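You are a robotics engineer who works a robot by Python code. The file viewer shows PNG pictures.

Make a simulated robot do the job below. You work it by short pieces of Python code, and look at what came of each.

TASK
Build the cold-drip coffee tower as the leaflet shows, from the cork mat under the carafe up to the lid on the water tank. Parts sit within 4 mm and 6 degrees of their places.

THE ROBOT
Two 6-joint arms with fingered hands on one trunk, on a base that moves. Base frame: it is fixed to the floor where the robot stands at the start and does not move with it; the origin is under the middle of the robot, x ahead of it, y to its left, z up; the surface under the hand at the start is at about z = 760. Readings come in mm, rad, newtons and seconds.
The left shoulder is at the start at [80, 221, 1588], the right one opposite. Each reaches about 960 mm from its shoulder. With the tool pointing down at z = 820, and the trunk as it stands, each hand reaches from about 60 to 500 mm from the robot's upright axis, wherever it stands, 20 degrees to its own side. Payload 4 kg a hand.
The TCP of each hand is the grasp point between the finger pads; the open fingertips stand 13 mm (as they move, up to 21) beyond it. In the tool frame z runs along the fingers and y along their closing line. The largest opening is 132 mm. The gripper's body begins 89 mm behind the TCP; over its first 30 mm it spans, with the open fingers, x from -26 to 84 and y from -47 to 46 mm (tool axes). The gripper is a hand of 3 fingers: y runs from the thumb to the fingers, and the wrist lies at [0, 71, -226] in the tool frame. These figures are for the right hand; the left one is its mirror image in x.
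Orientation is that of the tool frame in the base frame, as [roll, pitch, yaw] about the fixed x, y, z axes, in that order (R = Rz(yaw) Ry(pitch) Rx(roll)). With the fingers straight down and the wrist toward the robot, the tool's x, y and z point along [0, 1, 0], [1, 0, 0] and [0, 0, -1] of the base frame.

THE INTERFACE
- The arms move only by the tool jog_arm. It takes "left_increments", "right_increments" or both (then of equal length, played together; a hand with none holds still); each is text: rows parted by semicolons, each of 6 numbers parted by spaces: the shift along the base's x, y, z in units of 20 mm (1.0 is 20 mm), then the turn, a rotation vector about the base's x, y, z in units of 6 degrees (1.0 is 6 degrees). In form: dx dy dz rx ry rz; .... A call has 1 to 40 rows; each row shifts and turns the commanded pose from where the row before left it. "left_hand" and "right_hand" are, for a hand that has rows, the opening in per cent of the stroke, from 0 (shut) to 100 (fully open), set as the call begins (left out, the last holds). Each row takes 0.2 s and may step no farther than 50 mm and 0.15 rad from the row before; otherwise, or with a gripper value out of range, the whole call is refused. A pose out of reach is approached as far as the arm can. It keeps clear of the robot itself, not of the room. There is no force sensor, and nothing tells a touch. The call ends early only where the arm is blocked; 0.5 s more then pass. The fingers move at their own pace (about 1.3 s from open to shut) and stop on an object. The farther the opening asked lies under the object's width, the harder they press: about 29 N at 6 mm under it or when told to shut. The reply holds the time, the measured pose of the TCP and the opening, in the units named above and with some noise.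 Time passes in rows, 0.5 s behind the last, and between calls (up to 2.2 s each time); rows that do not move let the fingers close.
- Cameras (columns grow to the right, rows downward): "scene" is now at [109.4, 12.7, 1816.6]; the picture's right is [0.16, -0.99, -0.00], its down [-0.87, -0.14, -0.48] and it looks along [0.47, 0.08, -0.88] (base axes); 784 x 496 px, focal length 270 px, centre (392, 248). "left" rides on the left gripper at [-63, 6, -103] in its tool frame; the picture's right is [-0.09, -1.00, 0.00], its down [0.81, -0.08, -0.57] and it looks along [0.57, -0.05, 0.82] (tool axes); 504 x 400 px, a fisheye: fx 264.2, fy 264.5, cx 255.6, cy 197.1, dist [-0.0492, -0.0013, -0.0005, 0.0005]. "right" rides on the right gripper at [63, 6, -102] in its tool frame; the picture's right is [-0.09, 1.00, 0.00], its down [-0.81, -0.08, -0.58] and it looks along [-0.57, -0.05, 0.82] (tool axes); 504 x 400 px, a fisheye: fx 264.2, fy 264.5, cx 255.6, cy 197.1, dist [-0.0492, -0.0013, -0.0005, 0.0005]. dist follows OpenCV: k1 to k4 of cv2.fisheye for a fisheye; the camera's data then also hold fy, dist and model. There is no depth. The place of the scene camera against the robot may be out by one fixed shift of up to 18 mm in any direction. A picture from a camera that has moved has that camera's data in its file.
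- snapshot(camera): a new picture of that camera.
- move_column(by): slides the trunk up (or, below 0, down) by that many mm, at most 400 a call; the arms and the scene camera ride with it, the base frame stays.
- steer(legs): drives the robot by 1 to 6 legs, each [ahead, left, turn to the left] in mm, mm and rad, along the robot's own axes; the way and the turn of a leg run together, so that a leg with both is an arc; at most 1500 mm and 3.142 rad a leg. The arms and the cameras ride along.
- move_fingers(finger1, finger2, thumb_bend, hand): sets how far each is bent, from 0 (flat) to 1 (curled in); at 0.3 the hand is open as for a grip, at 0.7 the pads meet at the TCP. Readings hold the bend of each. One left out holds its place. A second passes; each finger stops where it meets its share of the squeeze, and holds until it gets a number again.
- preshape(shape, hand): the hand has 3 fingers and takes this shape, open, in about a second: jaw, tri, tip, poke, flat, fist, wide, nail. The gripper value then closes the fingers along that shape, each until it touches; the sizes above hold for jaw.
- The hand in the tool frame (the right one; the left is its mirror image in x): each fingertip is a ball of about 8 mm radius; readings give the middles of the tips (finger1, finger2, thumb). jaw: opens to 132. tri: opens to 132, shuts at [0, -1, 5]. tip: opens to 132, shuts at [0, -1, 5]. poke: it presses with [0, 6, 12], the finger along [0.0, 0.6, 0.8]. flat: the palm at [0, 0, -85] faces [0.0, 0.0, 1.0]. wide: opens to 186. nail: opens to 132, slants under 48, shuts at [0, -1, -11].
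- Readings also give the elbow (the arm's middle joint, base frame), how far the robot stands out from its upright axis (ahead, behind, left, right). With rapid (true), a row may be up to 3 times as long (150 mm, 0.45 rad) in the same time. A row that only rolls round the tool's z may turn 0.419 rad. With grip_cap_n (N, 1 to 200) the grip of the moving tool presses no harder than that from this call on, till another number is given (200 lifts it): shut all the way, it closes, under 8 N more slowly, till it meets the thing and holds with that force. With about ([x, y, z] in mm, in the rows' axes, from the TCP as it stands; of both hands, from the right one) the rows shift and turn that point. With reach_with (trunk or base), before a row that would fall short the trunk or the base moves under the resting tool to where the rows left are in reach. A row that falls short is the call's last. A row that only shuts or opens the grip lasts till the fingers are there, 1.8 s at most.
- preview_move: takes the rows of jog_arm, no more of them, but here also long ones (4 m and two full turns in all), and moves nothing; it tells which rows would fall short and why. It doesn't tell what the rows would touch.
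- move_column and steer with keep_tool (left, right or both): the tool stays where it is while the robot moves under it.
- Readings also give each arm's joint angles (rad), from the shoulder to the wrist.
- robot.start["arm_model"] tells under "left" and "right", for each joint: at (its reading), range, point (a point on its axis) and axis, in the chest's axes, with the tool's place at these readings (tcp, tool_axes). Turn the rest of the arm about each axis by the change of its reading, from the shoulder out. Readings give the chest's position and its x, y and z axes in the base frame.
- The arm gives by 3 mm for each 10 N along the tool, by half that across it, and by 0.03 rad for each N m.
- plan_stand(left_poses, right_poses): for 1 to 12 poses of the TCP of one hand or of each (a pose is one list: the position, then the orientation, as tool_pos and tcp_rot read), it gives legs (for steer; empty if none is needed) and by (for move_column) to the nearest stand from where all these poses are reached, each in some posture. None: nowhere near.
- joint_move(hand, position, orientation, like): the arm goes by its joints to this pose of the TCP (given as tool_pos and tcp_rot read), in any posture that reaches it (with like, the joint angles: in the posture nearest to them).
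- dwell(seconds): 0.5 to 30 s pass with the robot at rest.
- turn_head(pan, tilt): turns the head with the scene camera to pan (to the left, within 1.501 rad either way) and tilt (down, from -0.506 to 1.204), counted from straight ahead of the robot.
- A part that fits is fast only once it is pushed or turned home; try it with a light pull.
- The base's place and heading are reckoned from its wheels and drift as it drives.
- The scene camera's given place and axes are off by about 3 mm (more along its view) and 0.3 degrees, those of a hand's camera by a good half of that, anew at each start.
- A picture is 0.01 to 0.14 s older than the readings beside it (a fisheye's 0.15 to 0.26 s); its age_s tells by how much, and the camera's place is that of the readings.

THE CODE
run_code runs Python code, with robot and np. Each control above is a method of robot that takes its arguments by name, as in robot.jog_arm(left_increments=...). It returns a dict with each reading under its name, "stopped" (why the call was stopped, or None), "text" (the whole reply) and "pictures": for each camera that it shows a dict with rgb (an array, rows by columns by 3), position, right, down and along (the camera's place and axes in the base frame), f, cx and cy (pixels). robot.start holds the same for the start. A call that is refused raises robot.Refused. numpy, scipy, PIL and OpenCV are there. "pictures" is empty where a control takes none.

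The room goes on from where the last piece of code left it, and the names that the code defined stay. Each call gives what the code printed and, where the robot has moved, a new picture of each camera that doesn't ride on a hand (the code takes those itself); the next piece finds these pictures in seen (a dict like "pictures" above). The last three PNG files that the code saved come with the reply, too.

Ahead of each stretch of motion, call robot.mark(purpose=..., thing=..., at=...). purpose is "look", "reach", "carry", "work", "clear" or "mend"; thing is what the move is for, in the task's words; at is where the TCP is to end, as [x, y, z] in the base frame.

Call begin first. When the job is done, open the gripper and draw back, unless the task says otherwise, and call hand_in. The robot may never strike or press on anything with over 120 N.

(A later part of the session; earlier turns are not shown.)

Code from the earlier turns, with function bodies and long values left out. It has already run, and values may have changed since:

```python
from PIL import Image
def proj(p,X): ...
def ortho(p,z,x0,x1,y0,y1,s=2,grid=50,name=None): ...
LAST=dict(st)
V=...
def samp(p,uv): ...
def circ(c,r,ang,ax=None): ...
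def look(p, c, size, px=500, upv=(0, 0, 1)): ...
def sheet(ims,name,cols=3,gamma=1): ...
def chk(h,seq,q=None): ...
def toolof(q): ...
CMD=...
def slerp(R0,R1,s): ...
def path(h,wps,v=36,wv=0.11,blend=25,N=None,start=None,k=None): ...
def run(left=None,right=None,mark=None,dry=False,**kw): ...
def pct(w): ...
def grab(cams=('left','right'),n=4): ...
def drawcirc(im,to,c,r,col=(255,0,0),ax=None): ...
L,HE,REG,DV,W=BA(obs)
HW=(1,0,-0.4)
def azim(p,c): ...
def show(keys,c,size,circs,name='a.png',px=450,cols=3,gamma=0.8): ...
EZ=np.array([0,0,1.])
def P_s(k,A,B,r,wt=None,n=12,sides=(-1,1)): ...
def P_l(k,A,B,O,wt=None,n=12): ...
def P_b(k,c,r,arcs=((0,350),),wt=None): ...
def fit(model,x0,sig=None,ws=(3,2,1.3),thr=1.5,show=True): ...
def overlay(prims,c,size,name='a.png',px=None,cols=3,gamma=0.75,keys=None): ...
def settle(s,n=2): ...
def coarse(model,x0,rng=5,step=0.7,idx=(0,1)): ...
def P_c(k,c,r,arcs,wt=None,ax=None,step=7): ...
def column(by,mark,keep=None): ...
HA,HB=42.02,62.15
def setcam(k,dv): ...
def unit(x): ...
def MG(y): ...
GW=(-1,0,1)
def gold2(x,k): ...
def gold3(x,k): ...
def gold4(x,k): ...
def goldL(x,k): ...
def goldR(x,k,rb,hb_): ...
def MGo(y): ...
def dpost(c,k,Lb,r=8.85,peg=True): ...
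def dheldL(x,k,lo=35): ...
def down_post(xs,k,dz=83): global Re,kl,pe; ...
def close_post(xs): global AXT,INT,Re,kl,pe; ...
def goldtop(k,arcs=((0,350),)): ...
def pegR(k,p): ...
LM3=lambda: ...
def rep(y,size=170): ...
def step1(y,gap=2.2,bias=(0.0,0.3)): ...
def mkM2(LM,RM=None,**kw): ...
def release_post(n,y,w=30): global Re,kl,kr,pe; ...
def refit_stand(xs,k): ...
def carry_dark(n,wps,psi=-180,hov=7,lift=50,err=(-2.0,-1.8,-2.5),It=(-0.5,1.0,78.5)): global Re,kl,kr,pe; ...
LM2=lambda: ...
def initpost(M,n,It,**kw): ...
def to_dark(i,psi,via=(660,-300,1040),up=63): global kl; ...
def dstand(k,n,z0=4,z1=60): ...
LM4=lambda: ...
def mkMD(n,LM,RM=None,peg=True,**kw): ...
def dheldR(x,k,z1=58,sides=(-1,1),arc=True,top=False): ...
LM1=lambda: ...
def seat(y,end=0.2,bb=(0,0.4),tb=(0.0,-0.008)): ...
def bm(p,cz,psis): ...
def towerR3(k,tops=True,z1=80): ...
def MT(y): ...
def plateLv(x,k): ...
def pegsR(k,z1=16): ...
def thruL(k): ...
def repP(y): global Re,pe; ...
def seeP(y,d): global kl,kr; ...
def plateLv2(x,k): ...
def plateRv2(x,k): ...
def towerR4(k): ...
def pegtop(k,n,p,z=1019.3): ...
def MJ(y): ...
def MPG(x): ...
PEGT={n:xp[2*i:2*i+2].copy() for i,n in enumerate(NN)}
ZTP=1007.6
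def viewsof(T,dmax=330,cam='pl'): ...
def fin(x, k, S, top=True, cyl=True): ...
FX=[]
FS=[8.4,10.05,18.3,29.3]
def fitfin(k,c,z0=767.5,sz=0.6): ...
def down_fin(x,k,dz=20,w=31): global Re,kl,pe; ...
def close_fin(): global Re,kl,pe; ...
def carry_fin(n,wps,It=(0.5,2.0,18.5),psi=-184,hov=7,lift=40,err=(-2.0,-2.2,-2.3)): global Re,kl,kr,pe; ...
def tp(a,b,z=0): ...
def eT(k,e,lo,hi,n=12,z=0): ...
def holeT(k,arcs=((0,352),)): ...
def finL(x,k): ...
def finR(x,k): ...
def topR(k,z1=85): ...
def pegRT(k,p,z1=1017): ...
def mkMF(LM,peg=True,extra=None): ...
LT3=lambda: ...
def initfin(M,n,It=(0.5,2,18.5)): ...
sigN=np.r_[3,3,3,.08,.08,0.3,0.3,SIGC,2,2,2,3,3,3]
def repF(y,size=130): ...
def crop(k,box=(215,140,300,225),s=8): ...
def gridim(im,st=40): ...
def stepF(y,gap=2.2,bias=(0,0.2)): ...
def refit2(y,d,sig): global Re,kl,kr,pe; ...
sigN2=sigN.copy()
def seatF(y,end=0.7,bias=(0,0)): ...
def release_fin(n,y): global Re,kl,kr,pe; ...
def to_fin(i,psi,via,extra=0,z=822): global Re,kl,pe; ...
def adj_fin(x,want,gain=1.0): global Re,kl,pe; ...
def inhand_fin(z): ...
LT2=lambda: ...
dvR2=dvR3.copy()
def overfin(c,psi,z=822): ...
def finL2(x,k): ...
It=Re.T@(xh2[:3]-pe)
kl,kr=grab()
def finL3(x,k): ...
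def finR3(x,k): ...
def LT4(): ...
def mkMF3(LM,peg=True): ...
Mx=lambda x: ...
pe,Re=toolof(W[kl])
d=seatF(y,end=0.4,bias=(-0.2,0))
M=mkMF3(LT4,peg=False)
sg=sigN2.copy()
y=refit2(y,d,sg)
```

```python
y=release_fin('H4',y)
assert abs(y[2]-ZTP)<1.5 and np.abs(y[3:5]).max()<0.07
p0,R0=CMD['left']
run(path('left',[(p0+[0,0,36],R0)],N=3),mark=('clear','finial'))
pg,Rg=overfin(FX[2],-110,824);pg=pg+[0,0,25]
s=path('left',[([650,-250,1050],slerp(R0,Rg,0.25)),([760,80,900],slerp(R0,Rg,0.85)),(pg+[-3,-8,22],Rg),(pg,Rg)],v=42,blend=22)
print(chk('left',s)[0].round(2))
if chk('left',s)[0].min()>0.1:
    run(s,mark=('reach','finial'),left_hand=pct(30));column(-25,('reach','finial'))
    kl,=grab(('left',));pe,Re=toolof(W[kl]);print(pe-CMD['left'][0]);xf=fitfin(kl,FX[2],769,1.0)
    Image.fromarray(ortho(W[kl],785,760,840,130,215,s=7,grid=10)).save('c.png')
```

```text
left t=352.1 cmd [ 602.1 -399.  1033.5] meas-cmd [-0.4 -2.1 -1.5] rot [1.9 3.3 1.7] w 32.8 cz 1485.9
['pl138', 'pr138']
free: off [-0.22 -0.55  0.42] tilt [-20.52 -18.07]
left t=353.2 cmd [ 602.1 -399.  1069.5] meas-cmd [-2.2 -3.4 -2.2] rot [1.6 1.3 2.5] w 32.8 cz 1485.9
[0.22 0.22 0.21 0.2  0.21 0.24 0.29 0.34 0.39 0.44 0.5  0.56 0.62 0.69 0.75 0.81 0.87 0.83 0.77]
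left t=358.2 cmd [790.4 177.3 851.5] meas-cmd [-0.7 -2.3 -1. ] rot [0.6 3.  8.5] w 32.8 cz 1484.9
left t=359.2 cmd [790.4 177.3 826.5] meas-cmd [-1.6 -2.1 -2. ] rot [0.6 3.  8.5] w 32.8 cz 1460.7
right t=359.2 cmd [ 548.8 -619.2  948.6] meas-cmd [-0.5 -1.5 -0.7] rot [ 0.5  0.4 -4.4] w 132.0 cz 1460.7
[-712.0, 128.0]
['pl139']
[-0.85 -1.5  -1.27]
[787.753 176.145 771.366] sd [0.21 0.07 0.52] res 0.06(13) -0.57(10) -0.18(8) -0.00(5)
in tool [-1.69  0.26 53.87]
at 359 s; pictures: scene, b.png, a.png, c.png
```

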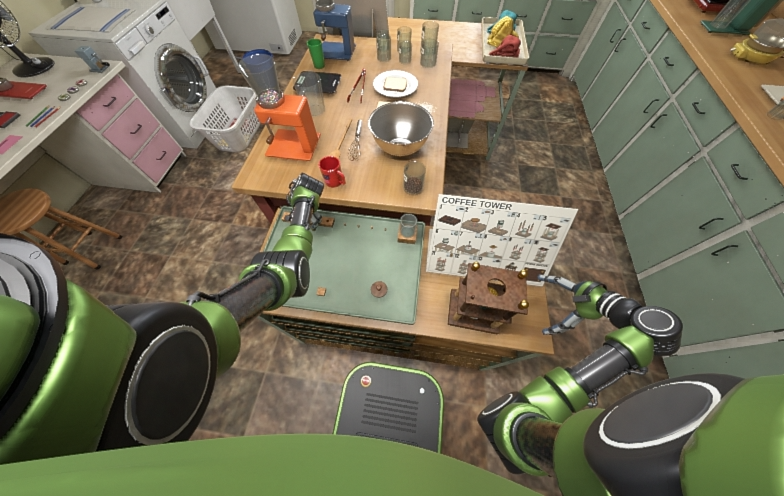

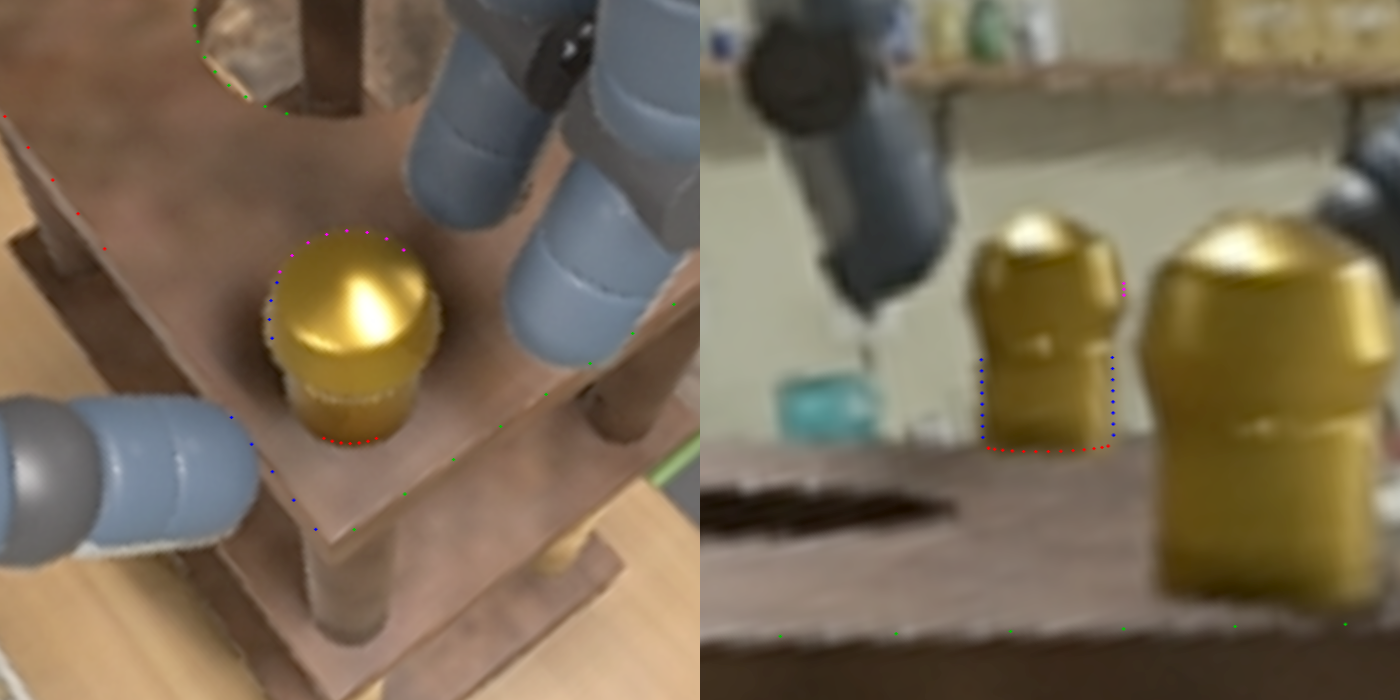

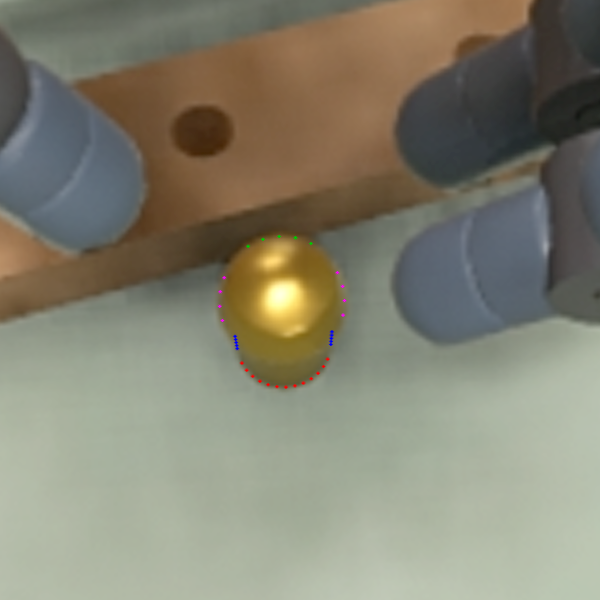

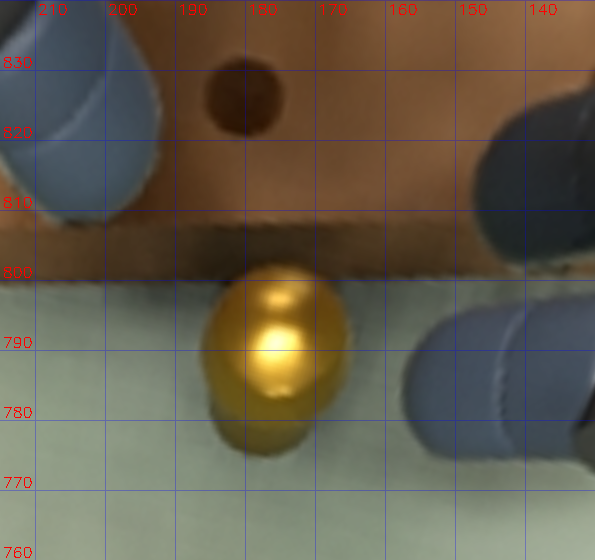

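```python
def down_fin(x,k,dz=20,w=31,xw=0.8):
    global kl,pe,Re
    pe,Re=toolof(W[k]);d=np.array(x[:3])-(pe+Re@[xw,2.0,dz]);p0,R0=CMD['left'];print('d',d)
    s=path('left',[(p0+d*[1,1,0.25],R0),(p0+d,R0)],blend=4,N=5)
    run(settle(s,2),mark=('reach','finial'),left_hand=pct(w))
    kl,=grab(('left',));pe,Re=toolof(W[kl]);Mx=lambda x:fin(np.r_[x[:3],0,0],kl,FS)
    x=fit(Mx,coarse(Mx,pe+Re@[xw,2.0,dz],rng=4,step=1.0,idx=(0,1)),sig=[3,3,1.2],ws=(3,2,1.3));overlay(Mx(x),pe+[0,0,-8],80,px=600)
    print('in tool',Re.T@(x[:3]-pe));return x
xf=down_fin(xf,kl,dz=20,w=27)
```

```text
d [ -1.84   2.51 -33.86]
left t=360.8 cmd [788.6 179.8 792.6] meas-cmd [-0.2 -1.5 -3. ] rot [0.6 3.  8.5] w 27.7 cz 1460.7
['pl140']
[789.01  176.916 771.075] sd [0.16 0.06 0.3 ] res -0.00(13) 0.18(10) -0.49(8) -0.02(5)
in tool [ 1.3   2.41 18.48]
at 361 s; pictures: scene, a.png
```

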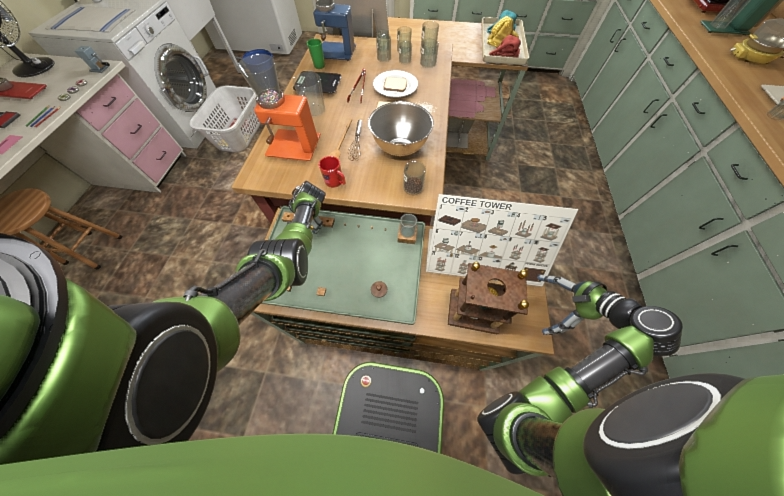

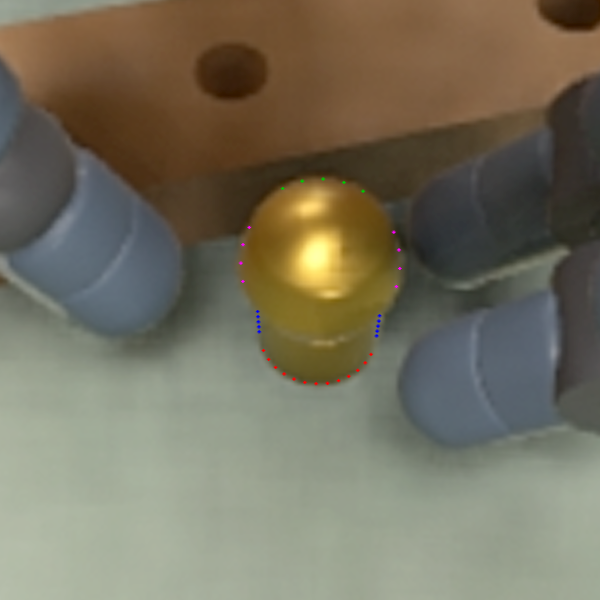

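```python
close_fin();It=inhand_fin(18.7)
carry_fin('H1',[((700,20,900),0.35),((545,-270,1052),0.92)],It=It,err=(-2.0,-2.8,-2.3),psi=-186,lift=45)
```

```text
left t=362.3 cmd [788.6 179.8 792.6] meas-cmd [-0.4 -2.  -3.3] rot [0.6 3.  8.5] w 12.3 cz 1460.7
[[-12.6, 11.4, 5.2], [11.7, 17.8, 5.0], [0.2, -13.7, 4.2]]
['pl141']
in hand [ 1.36  1.8  18.88] [  46.54   -6.18 -998.9 ]
left t=367.7 cmd [ 517.4 -396.2 1048. ] meas-cmd [ 1.1 -3.7 -3.2] rot [-0.1 -0.6  8.9] w 12.0 cz 1460.6
['pl142', 'pr142']
[ 0.92 -2.77 -2.53] [[-12.5, 8.6, 4.5], [12.1, 17.8, 5.3], [0.2, -13.7, 4.2]]
at 368 s; pictures: scene, b.png, a.png
```

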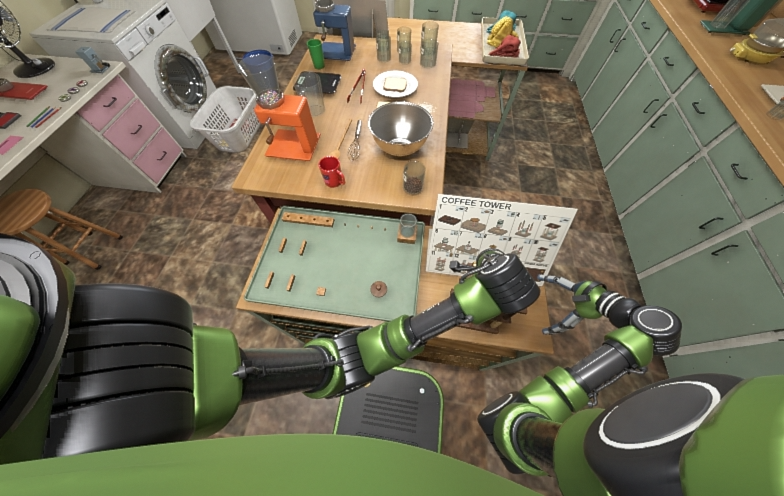

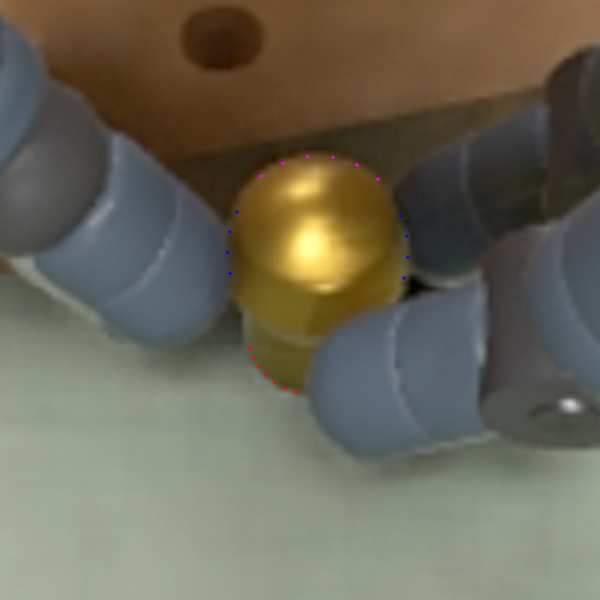

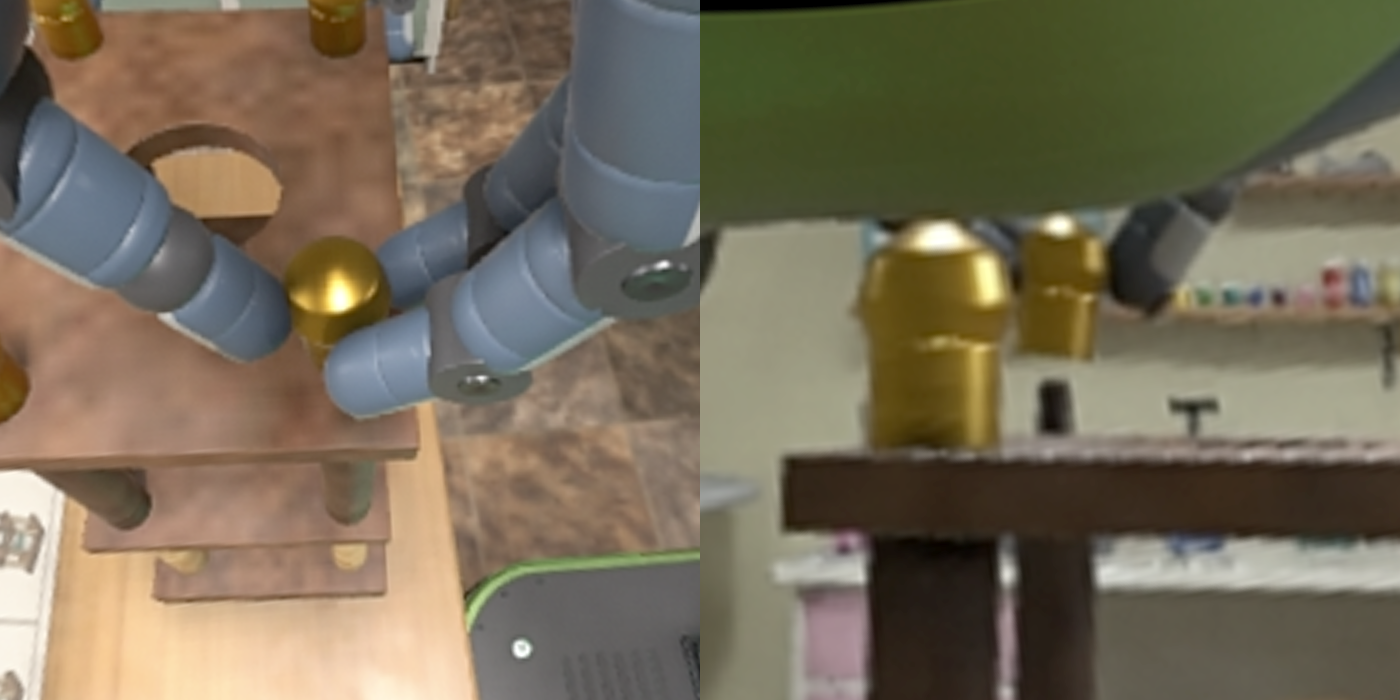

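```python
def finL4(x,k):
    c=np.array(x[:3]);ax=unit(x);A=azim(W[k],c)
    return [P_c(k,c,FS[0],[(A-72,A-32)],GW,ax,6),P_b(k,c+FS[2]*ax,FS[1],((-15,25),(155,195)),GW),P_b(k,c+(FS[3]-FS[1])*ax,FS[1],((50,130),),GW)]
def lowarc(k,c,ax,r):
    A=azim(W[k],c);up=(W[k]['position']-c)@ax>0
    return P_c(k,c,r,[(A-65,A+65)] if up else [(A+115,A+245)],GW,ax,10)
def finR4(x,k):
    c=np.array(x[:3]);ax=unit(x)
    p=P_l(k,c-6*np.array([1,0,-x[3]]),c+6*np.array([1,0,-x[3]]),-EZ,GW,9);dv=c-W[k]['position'];dv/=np.linalg.norm(dv);sag=abs(dv@ax)*FS[0]*0.9;p['X']=p['X']-[0,0,sag]
    return [p,P_s(k,c+1*ax,c+11*ax,FS[0],GW,8),P_s(k,c+19*ax,c+20.5*ax,10.0,GW,3,sides=(1,))]
def LT1():
    A=azim(W[kl],tp(0,0))
    return [eT(kl,'l',-54,40,14),eT(kl,'f',-60,-5,10),eT(kl,'r',-25,25,6)]+holeT(kl,((A+100,A+230),))
def mkMF4(LM,peg=True):
    def M(y):
        setcam(kl,y[7:13]);setcam(kr,y[13:19])
        return finL4(y,kl)+LM()+finR4(y,kr)+(pegRT(kr,y[5:7]) if peg else [])+topR(kr)
    return M
M=mkMF4(LT1);y=np.r_[pe+Re@It,0.05,-0.05,PEGT['H1'],np.zeros(6),dvR2];M(y)
Mx=lambda x:finL4(np.r_[x[:3],0.05,-0.05],kl)+finR4(np.r_[x[:3],0.05,-0.05],kr);y[:3]=coarse(Mx,y[:3],rng=[4,4,4],step=1.0,idx=(0,1,2))
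y=fit(M,y,sig=sigN,ws=(3,2,1.5,1.3));pe,Re=toolof(W[kl]);repF(y,150);overlay(M(y),y[:3]+[0,0,8],55,name='b.png')
```

```text
[ 513.142 -403.102 1024.521    0.086   -0.024  513.59  -400.16    -0.765   -0.126    0.67    -0.066    0.004   -0.142    0.489   -0.407    2.55    -5.902    1.912    2.683] sd [0.3  0.56 0.45 0.02 0.04 0.21 0.3  0.33 0.16 0.37 1.56 1.64 1.22 0.39 0.21 0.37 1.95 0.99 1.76] res 0.14(3) 0.04(7) 0.05(6) 0.00(14) -0.13(10) -0.04(6) -0.03(13) 0.05(9) 0.29(15) 0.32(3) 0.12(12) -0.36(14) 0.36(12) 0.14(4) 0.32(4) 0.01(12) -0.11(4) 0.31(4) -0.00(23) 0.06(6) -0.07(23) 0.04(8)
bottom-peg [-0.45 -2.94  4.72] tilt [ 86.19 -24.26] peg-PEGT [0.16 0.02] in tool [ 4.34  4.02 21.6 ] tool [ 0.15 -2.9  -1.86]
at 368 s; pictures: a.png, b.png
```

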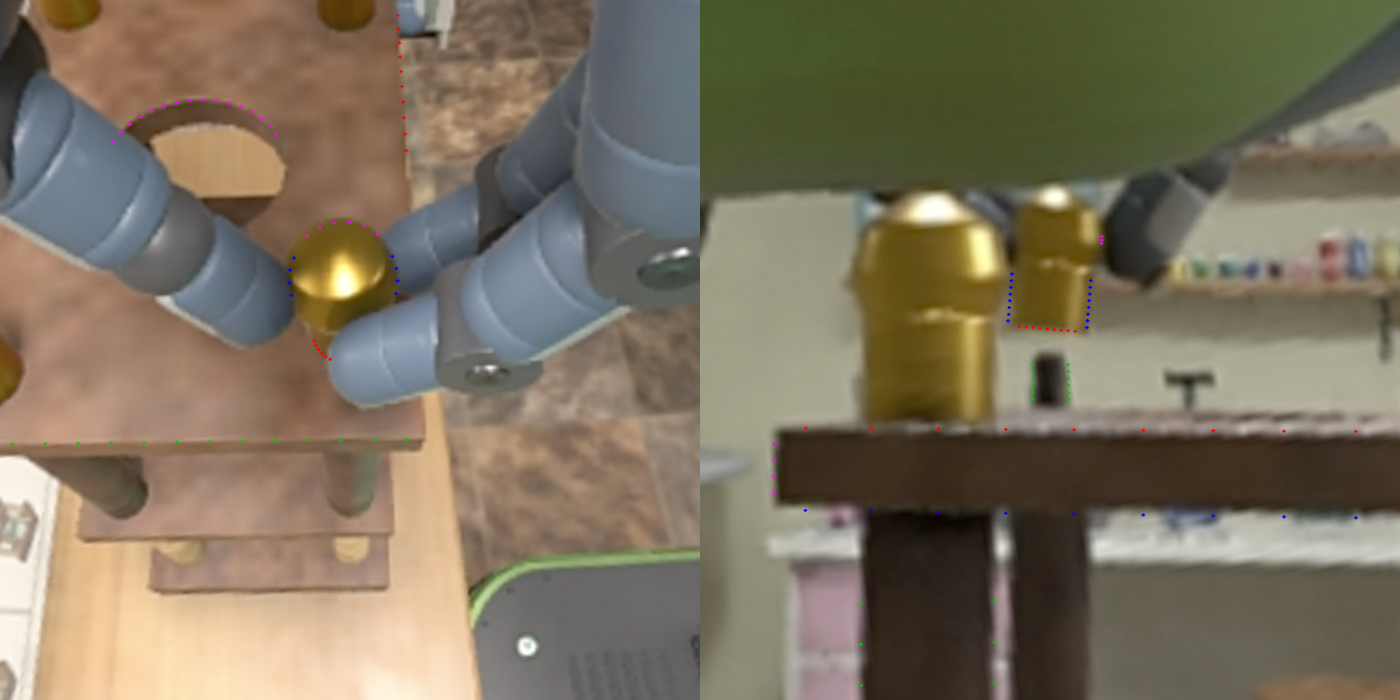

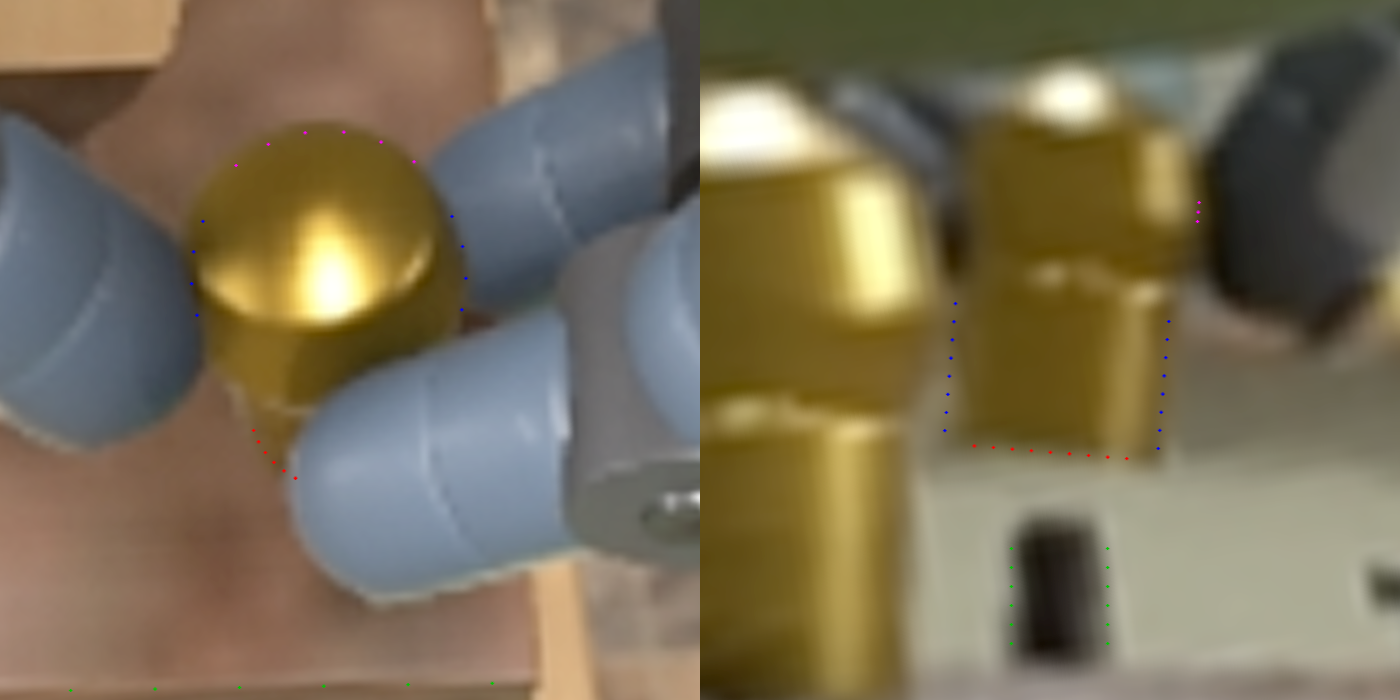

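```python
def profile(k,x,half=2.0):
    # brightness along the near meridian, as a function of the height on an ideal finial
    c=np.array(x[:3]);ax=unit(x);A=np.radians(azim(W[k],c)-28)
    hs=np.arange(8,30,0.1);rr=np.interp(hs,[0,13.7,19.5,26,30.5],[8.4,8.4,10.05,8.2,0]);o=0
    for da in np.radians([-10,-5,0,5,10]):
        X=np.array([circ(c+h*ax,r,np.array([A+da]),ax)[0] for h,r in zip(hs,rr)]);p=W[k];samp(V[k],np.zeros((1,2)));p['_sp']=V[k]['_sp'];p['_id']=V[k]['_id'];o=o+samp(p,proj(p,X)).sum(1)
    return hs,o/5
def drawfin(k,x,px=600,size=40):
    c=np.array(x[:3]);ax=unit(x);im,to,_=look(W[k],c+15*ax,size,px);im=(255*(im/255.)**0.7).astype(np.uint8)
    for h,r,col in ((0,8.4,(255,0,0)),(13.7,8.4,(0,0,255)),(19.5,10.05,(0,160,0)),(26,8.2,(255,0,255))): drawcirc(im,to,c+h*ax,r,col,ax=ax)
    return im
xr=np.r_[xf[:3],0,0]
ya=y.copy();yb=y.copy();yb[4]=-0.09;yb[1]=y[1]+ (y[4]+0.09)*19-0.5
sheet([drawfin('pl140',xr),drawfin(kl,ya),drawfin(kl,yb)],'a.png',3)
```

```text
at 368 s; pictures: a.png
```

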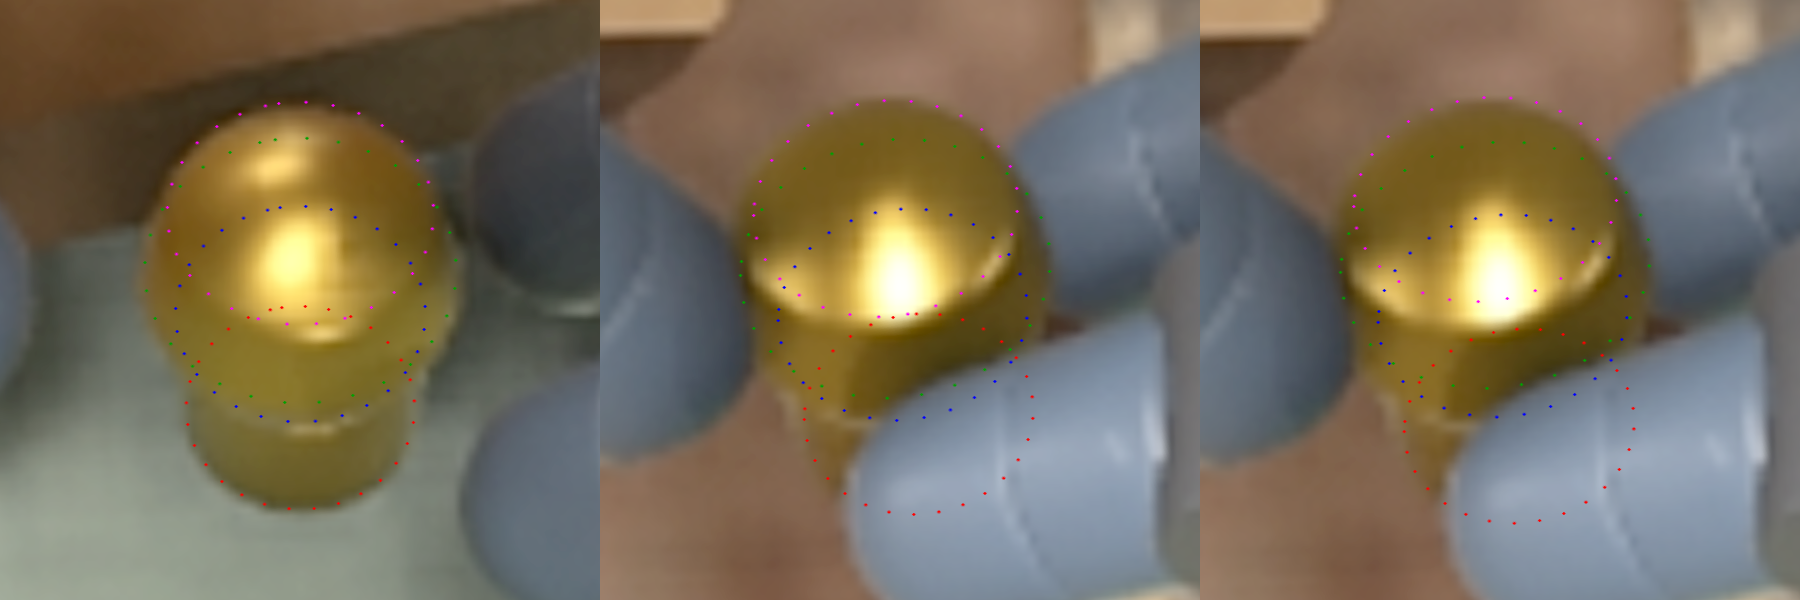

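```python
d=stepF(y,gap=2.8,bias=(0,-0.3));sg=sigN2.copy();sg[3:5]=0.008;y=refit2(y,d,sg);repF(y,80)
```

```text
left t=368.6 cmd [ 517.4 -393.5 1046.1] meas-cmd [ 0.6 -2.8 -1.8] rot [-0.1 -0.6  8.9] w 12.0 cz 1460.6
['pl143', 'pr143']
bottom-peg [-0.45  1.26  3.03] tilt [ 87.4  -26.34] peg-PEGT [0.17 0.03] in tool [ 4.17  4.12 21.78] tool [ 0.24 -1.64 -1.45]
at 369 s; pictures: scene, a.png
```

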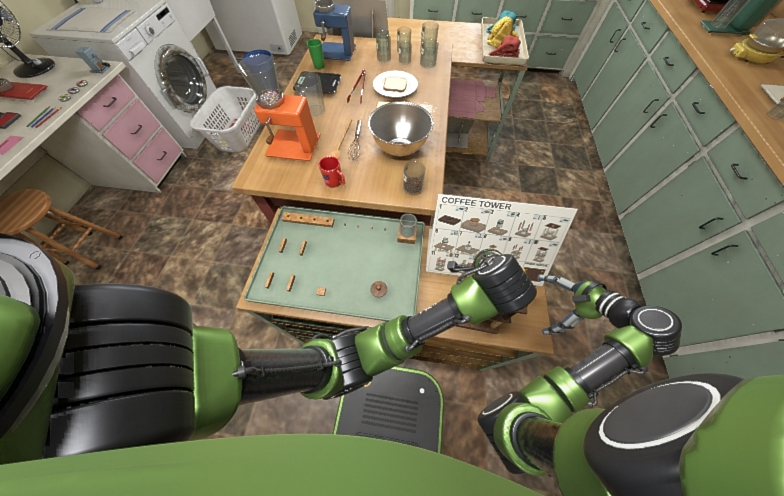

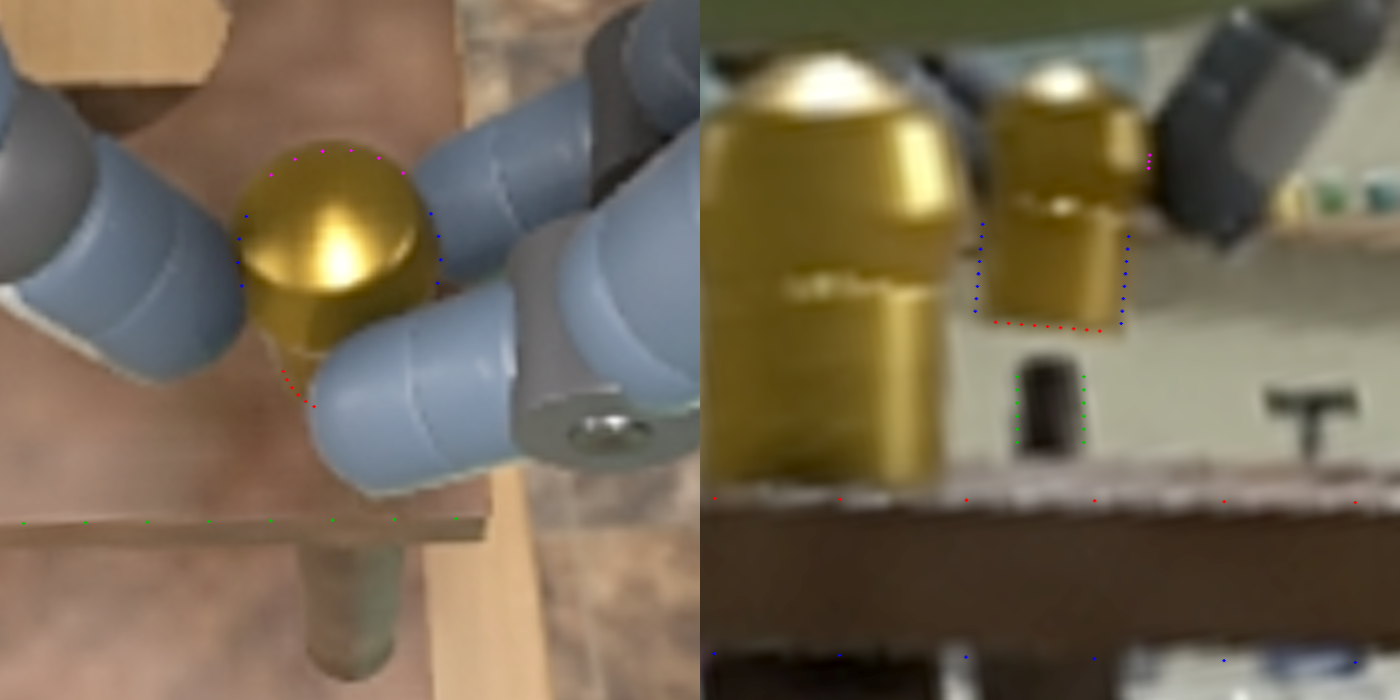

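```python
d=seatF(y,end=0.6,bias=(-0.3,0.4));M=mkMF4(LT1,peg=False);sg=sigN2.copy();sg[3:5]=0.04
y=refit2(y,d,sg);repF(y,90);print(y[2]-ZTP,LAST['left_fingertips'])
```

```text
d [ -0.29  -0.73 -14.63]
left t=370.4 cmd [ 517.1 -394.2 1031.4] meas-cmd [-0.3 -1.8 -1.5] rot [-2.3 -2.4  0.9] w 11.8 cz 1460.7
['pl144', 'pr144']
bottom-peg [ -1.06   0.88 -10.9 ] tilt [ 79.21 -34.55] peg-PEGT [0.17 0.03] in tool [ 4.52  3.66 20.92] tool [-0.45 -0.96 -1.61]
1.3017170667437767 [[-12.5, 9.6, 5.0], [12.1, 17.8, 5.3], [-0.2, -12.6, 3.8]]
at 370 s; pictures: scene, a.png
```

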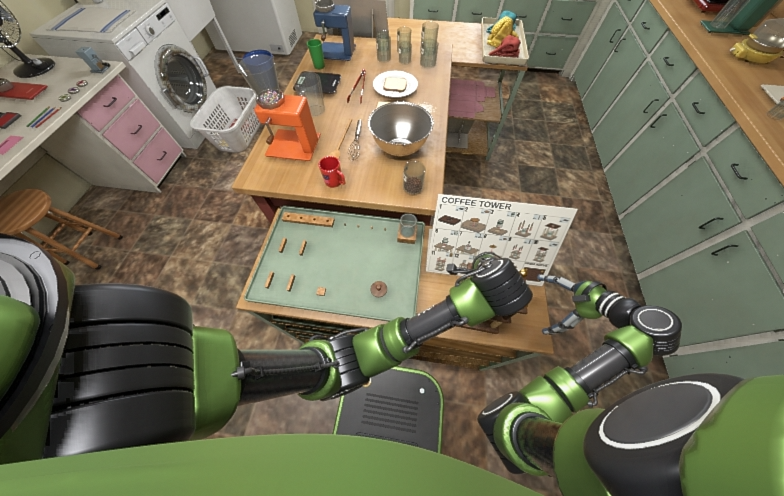

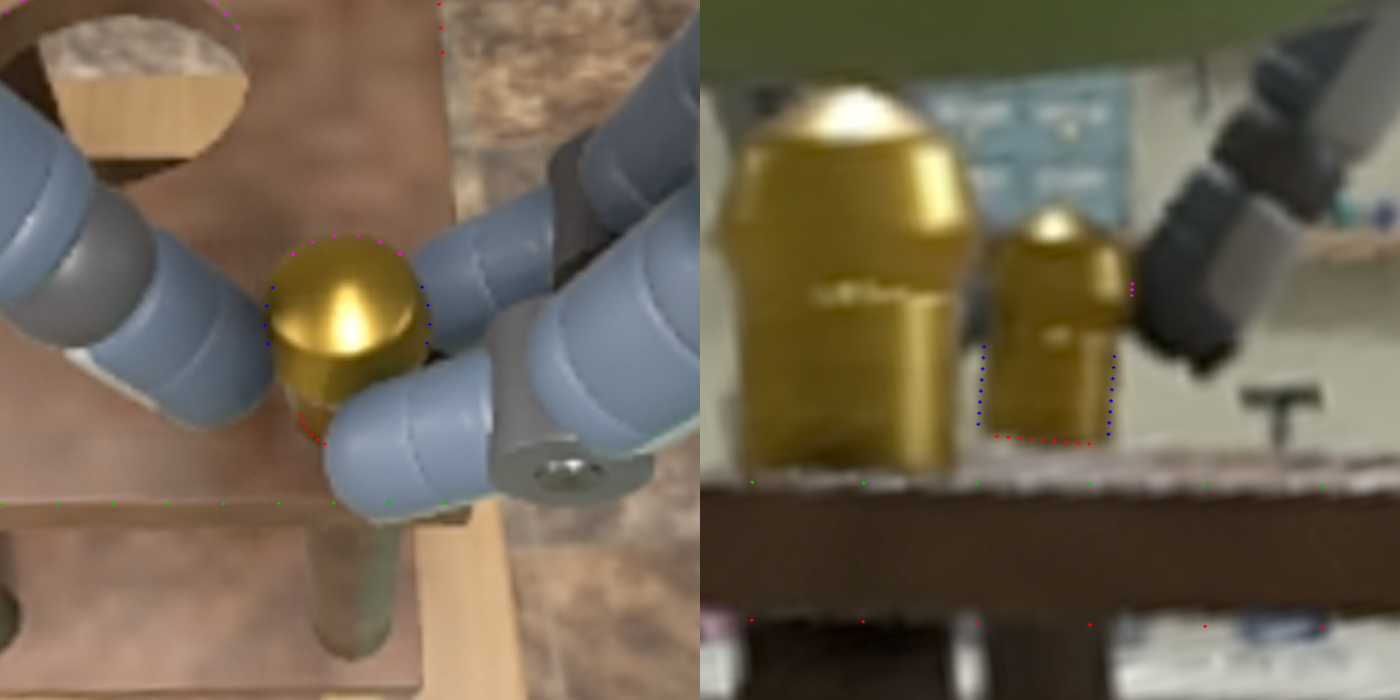

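```python
y=release_fin('H1',y)
g=viewsof((825,-205,835),360);print(g)
sel=['pl13','pl15','pl53','pl75','pl76','pl83','pl84','pl60','pl69']
show([k for k in sel if k in W],[825,-205,830],170,[],'a.png',px=470)
```

```text
left t=371.8 cmd [ 517.1 -394.2 1031.4] meas-cmd [ 0.7 -2.  -2. ] rot [-0.1 -0.6  0.9] w 33.4 cz 1460.6
['pl145', 'pr145']
free: off [-0.01  0.01  0.16] tilt [10.2  5.7]
[('pl11', 216, 27, 141), ('pl13', 242, 37, 141), ('pl14', 236, 37, 139), ('pl15', 213, 28, 140), ('pl16', 212, 28, 140), ('pl53', 219, 33, 170), ('pl54', 209, 25, 169), ('pl69', 290, 17, 122), ('pl75', 230, 50, 103), ('pl76', 186, 38, 102), ('pl77', 186, 38, 102), ('pl83', 267, 41, 100), ('pl84', 231, 30, 100), ('pl85', 231, 30, 100), ('pl91', 309, 35, 99), ('pl92', 279, 25, 99), ('pl93', 279, 25, 99), ('pl99', 351, 30, 99), ('pl100', 325, 21, 98), ('pl101', 325, 21, 98)]
at 372 s; pictures: scene, b.png, a.png
```

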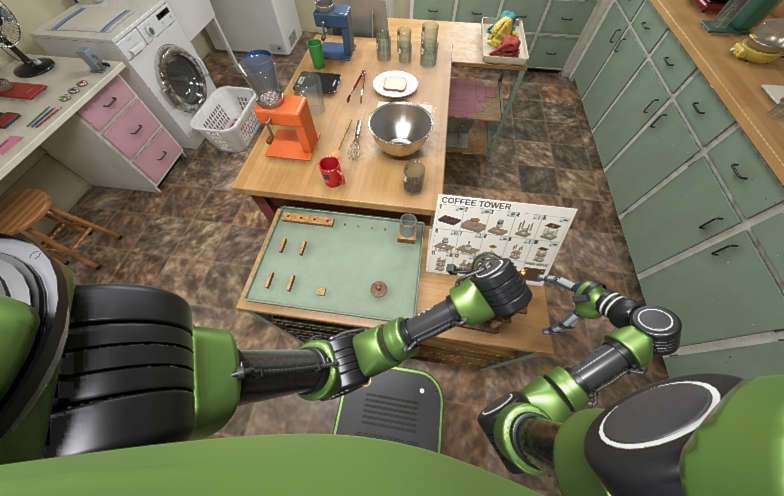

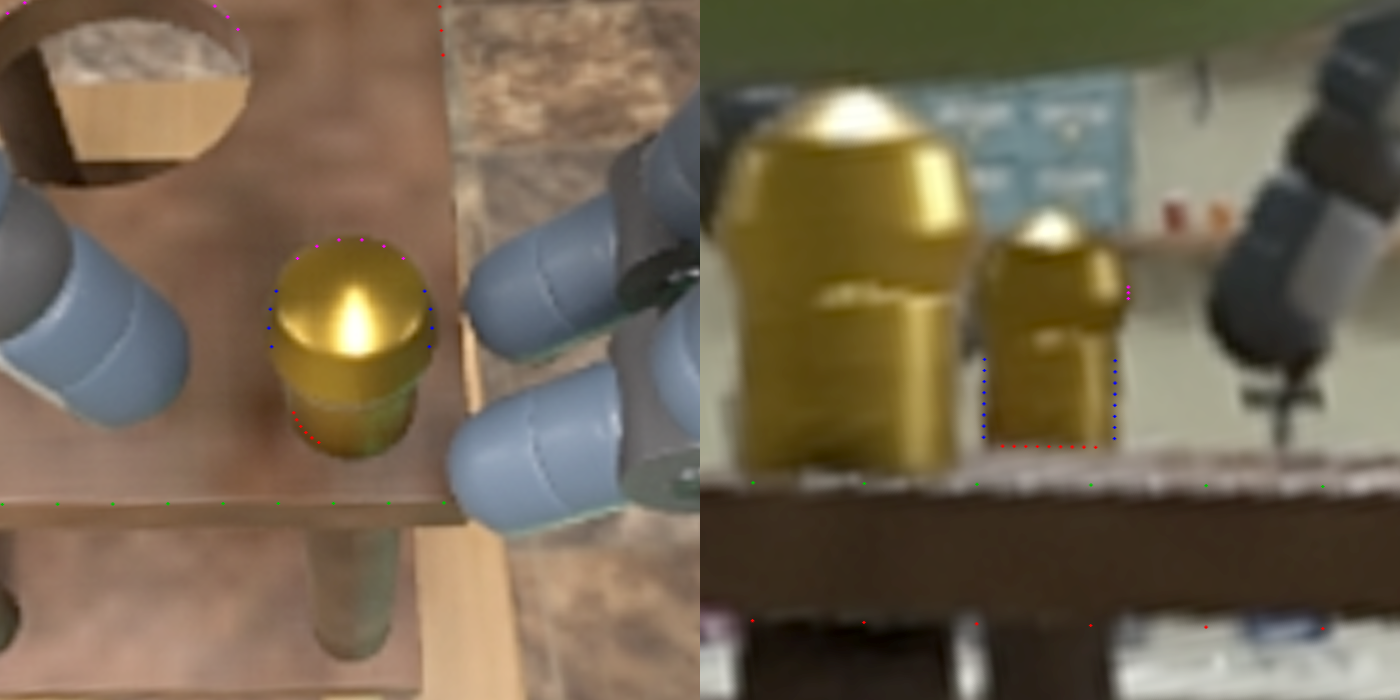

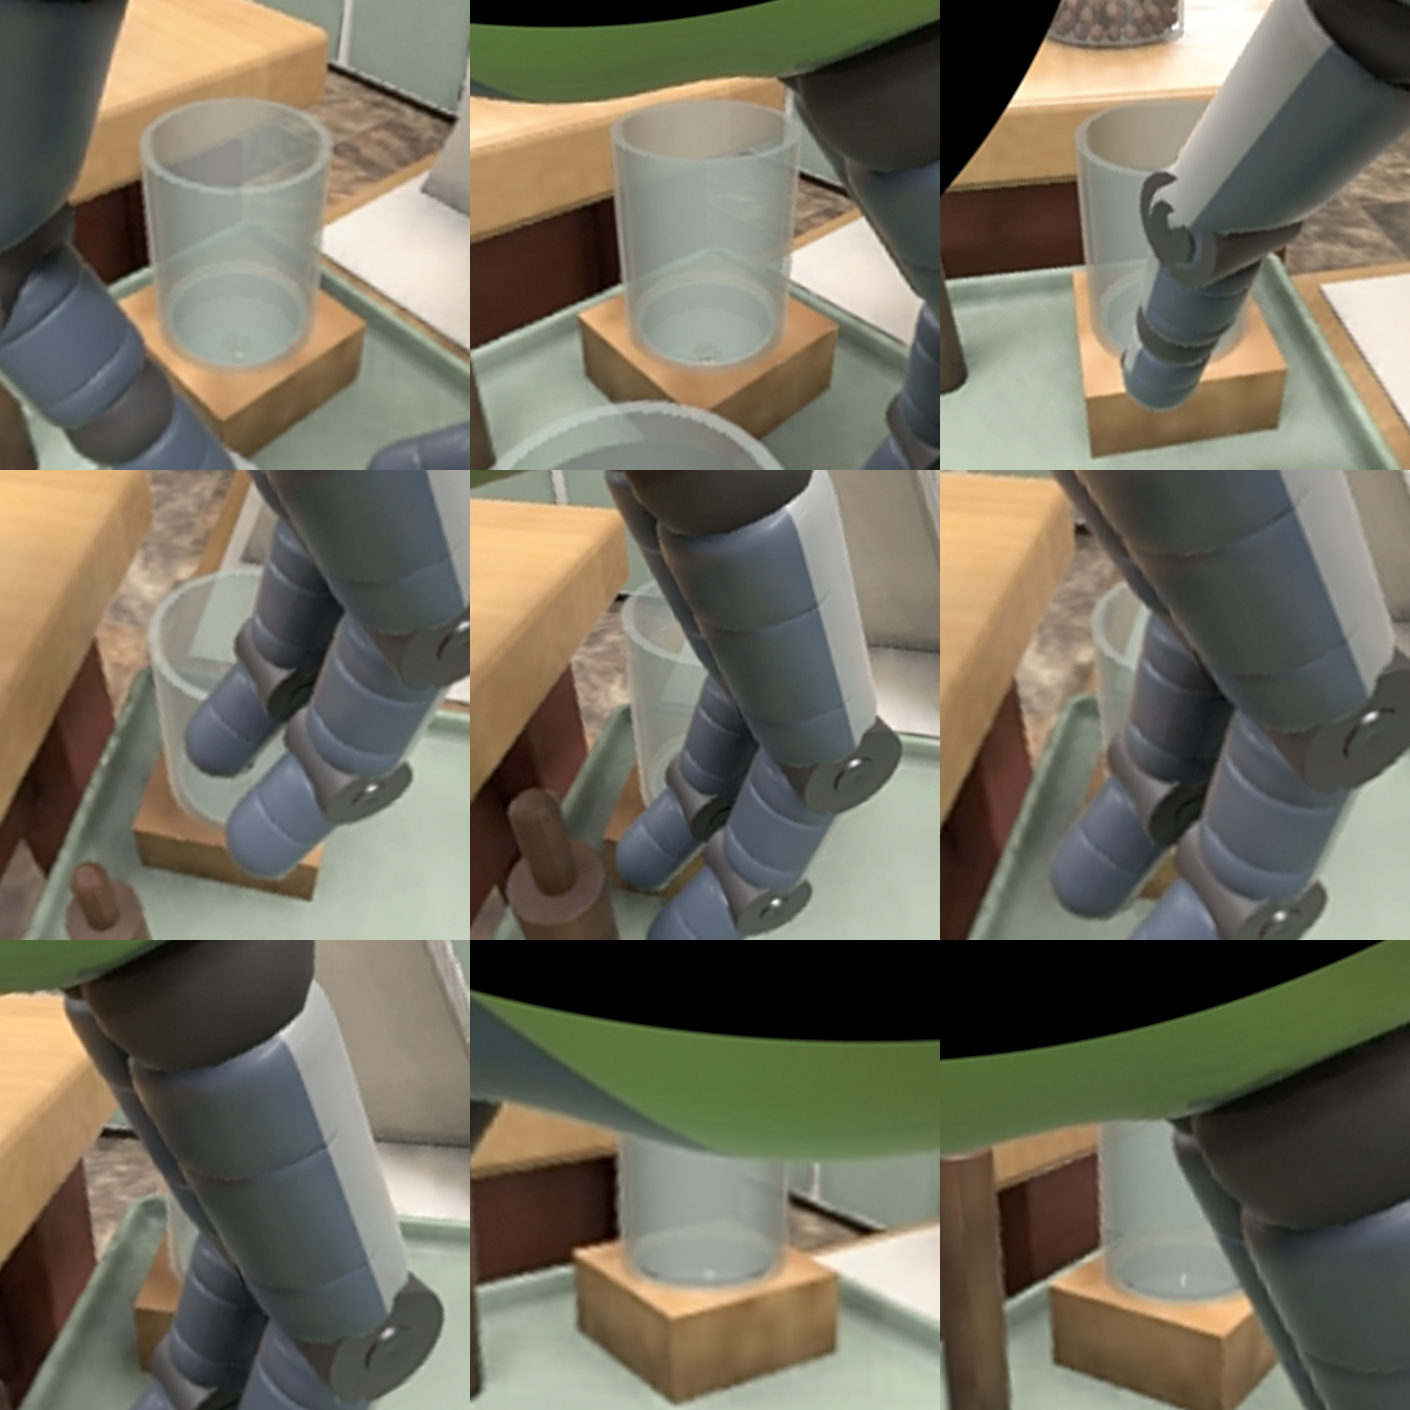

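```python
def tank(x,k,arcs=None,sides=(-1,1),low=True):
    # x: a,b,z rim, r out, r in, body height
    c=np.array(x[:3]);A=azim(W[k],c);o=[P_c(k,c,x[3],[(A+a0,A+a1) for a0,a1 in (arcs or [(-60,60),(110,250)])]),P_c(k,c,x[4],[(A+a0,A+a1) for a0,a1 in (arcs or [(-60,60),(110,250)])]),P_s(k,c-[0,0,4],c-[0,0,x[5]-6],x[3],None,14,sides=sides)]
    if low: o+=[P_c(k,c-[0,0,x[5]],x[3],[(A-60,A+60)])]
    return o
kk=['pl13','pl15','pl75']
def MP(y):
    o=[]
    for j,k in enumerate(kk):
        x=np.array(y[:6]);x[:3]+=y[6+3*j:9+3*j]
        o+=tank(x,k) if k!='pl75' else tank(x,k,arcs=[(-150,-30)],sides=(-1,),low=False)
    return o
y0=np.r_[825,-205,868,31,28,75,np.zeros(9)];overlay(MP(y0),[825,-205,830],150,px=500,name='a.png')
g=viewsof((715,-420,815),330);print(g)
```

```text
[('pl17', 233, 42, 173), ('pl18', 232, 42, 174), ('pl19', 212, 37, 174), ('pl22', 232, 53, -160), ('pl23', 226, 52, -160), ('pl33', 236, 52, 148), ('pl34', 230, 50, 150), ('pl35', 222, 48, 150), ('pl36', 218, 47, 150), ('pl39', 292, 39, 160), ('pl40', 287, 38, 158), ('pl41', 277, 36, 159), ('pl42', 279, 36, 158), ('pl43', 280, 36, 158), ('pl44', 271, 33, 158), ('pl45', 271, 33, 158), ('pl49', 278, 52, 174), ('pl50', 272, 52, 173), ('pl51', 250, 48, 174), ('pl52', 250, 48, 174), ('pl53', 291, 28, 106), ('pl54', 283, 23, 107), ('pl55', 299, 55, 174), ('pl56', 295, 55, 174), ('pl57', 278, 52, 174), ('pl58', 277, 52, 174), ('pl63', 324, 59, 173), ('pl64', 318, 58, 175), ('pl65', 316, 58, 174), ('pl66', 311, 58, 174), ('pl67', 290, 55, 174), ('pl68', 289, 55, 174), ('pl72', 299, 56, 174), ('pl73', 296, 56, 174), ('pl74', 293, 55, 174), ('pl78', 318, 65, -159), ('pl79', 312, 64, -160), ('pl80', 301, 63, -159), ('pl81', 299, 63, -160), ('pl82', 297, 63, -160), ('pl94', 320, 64, 147), ('pl95', 317, 63, 148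), ('pl96', 306, 62, 147), ('pl97', 302, 62, 146), ('pl98', 299, 61, 146)]
at 372 s; pictures: a.png
```

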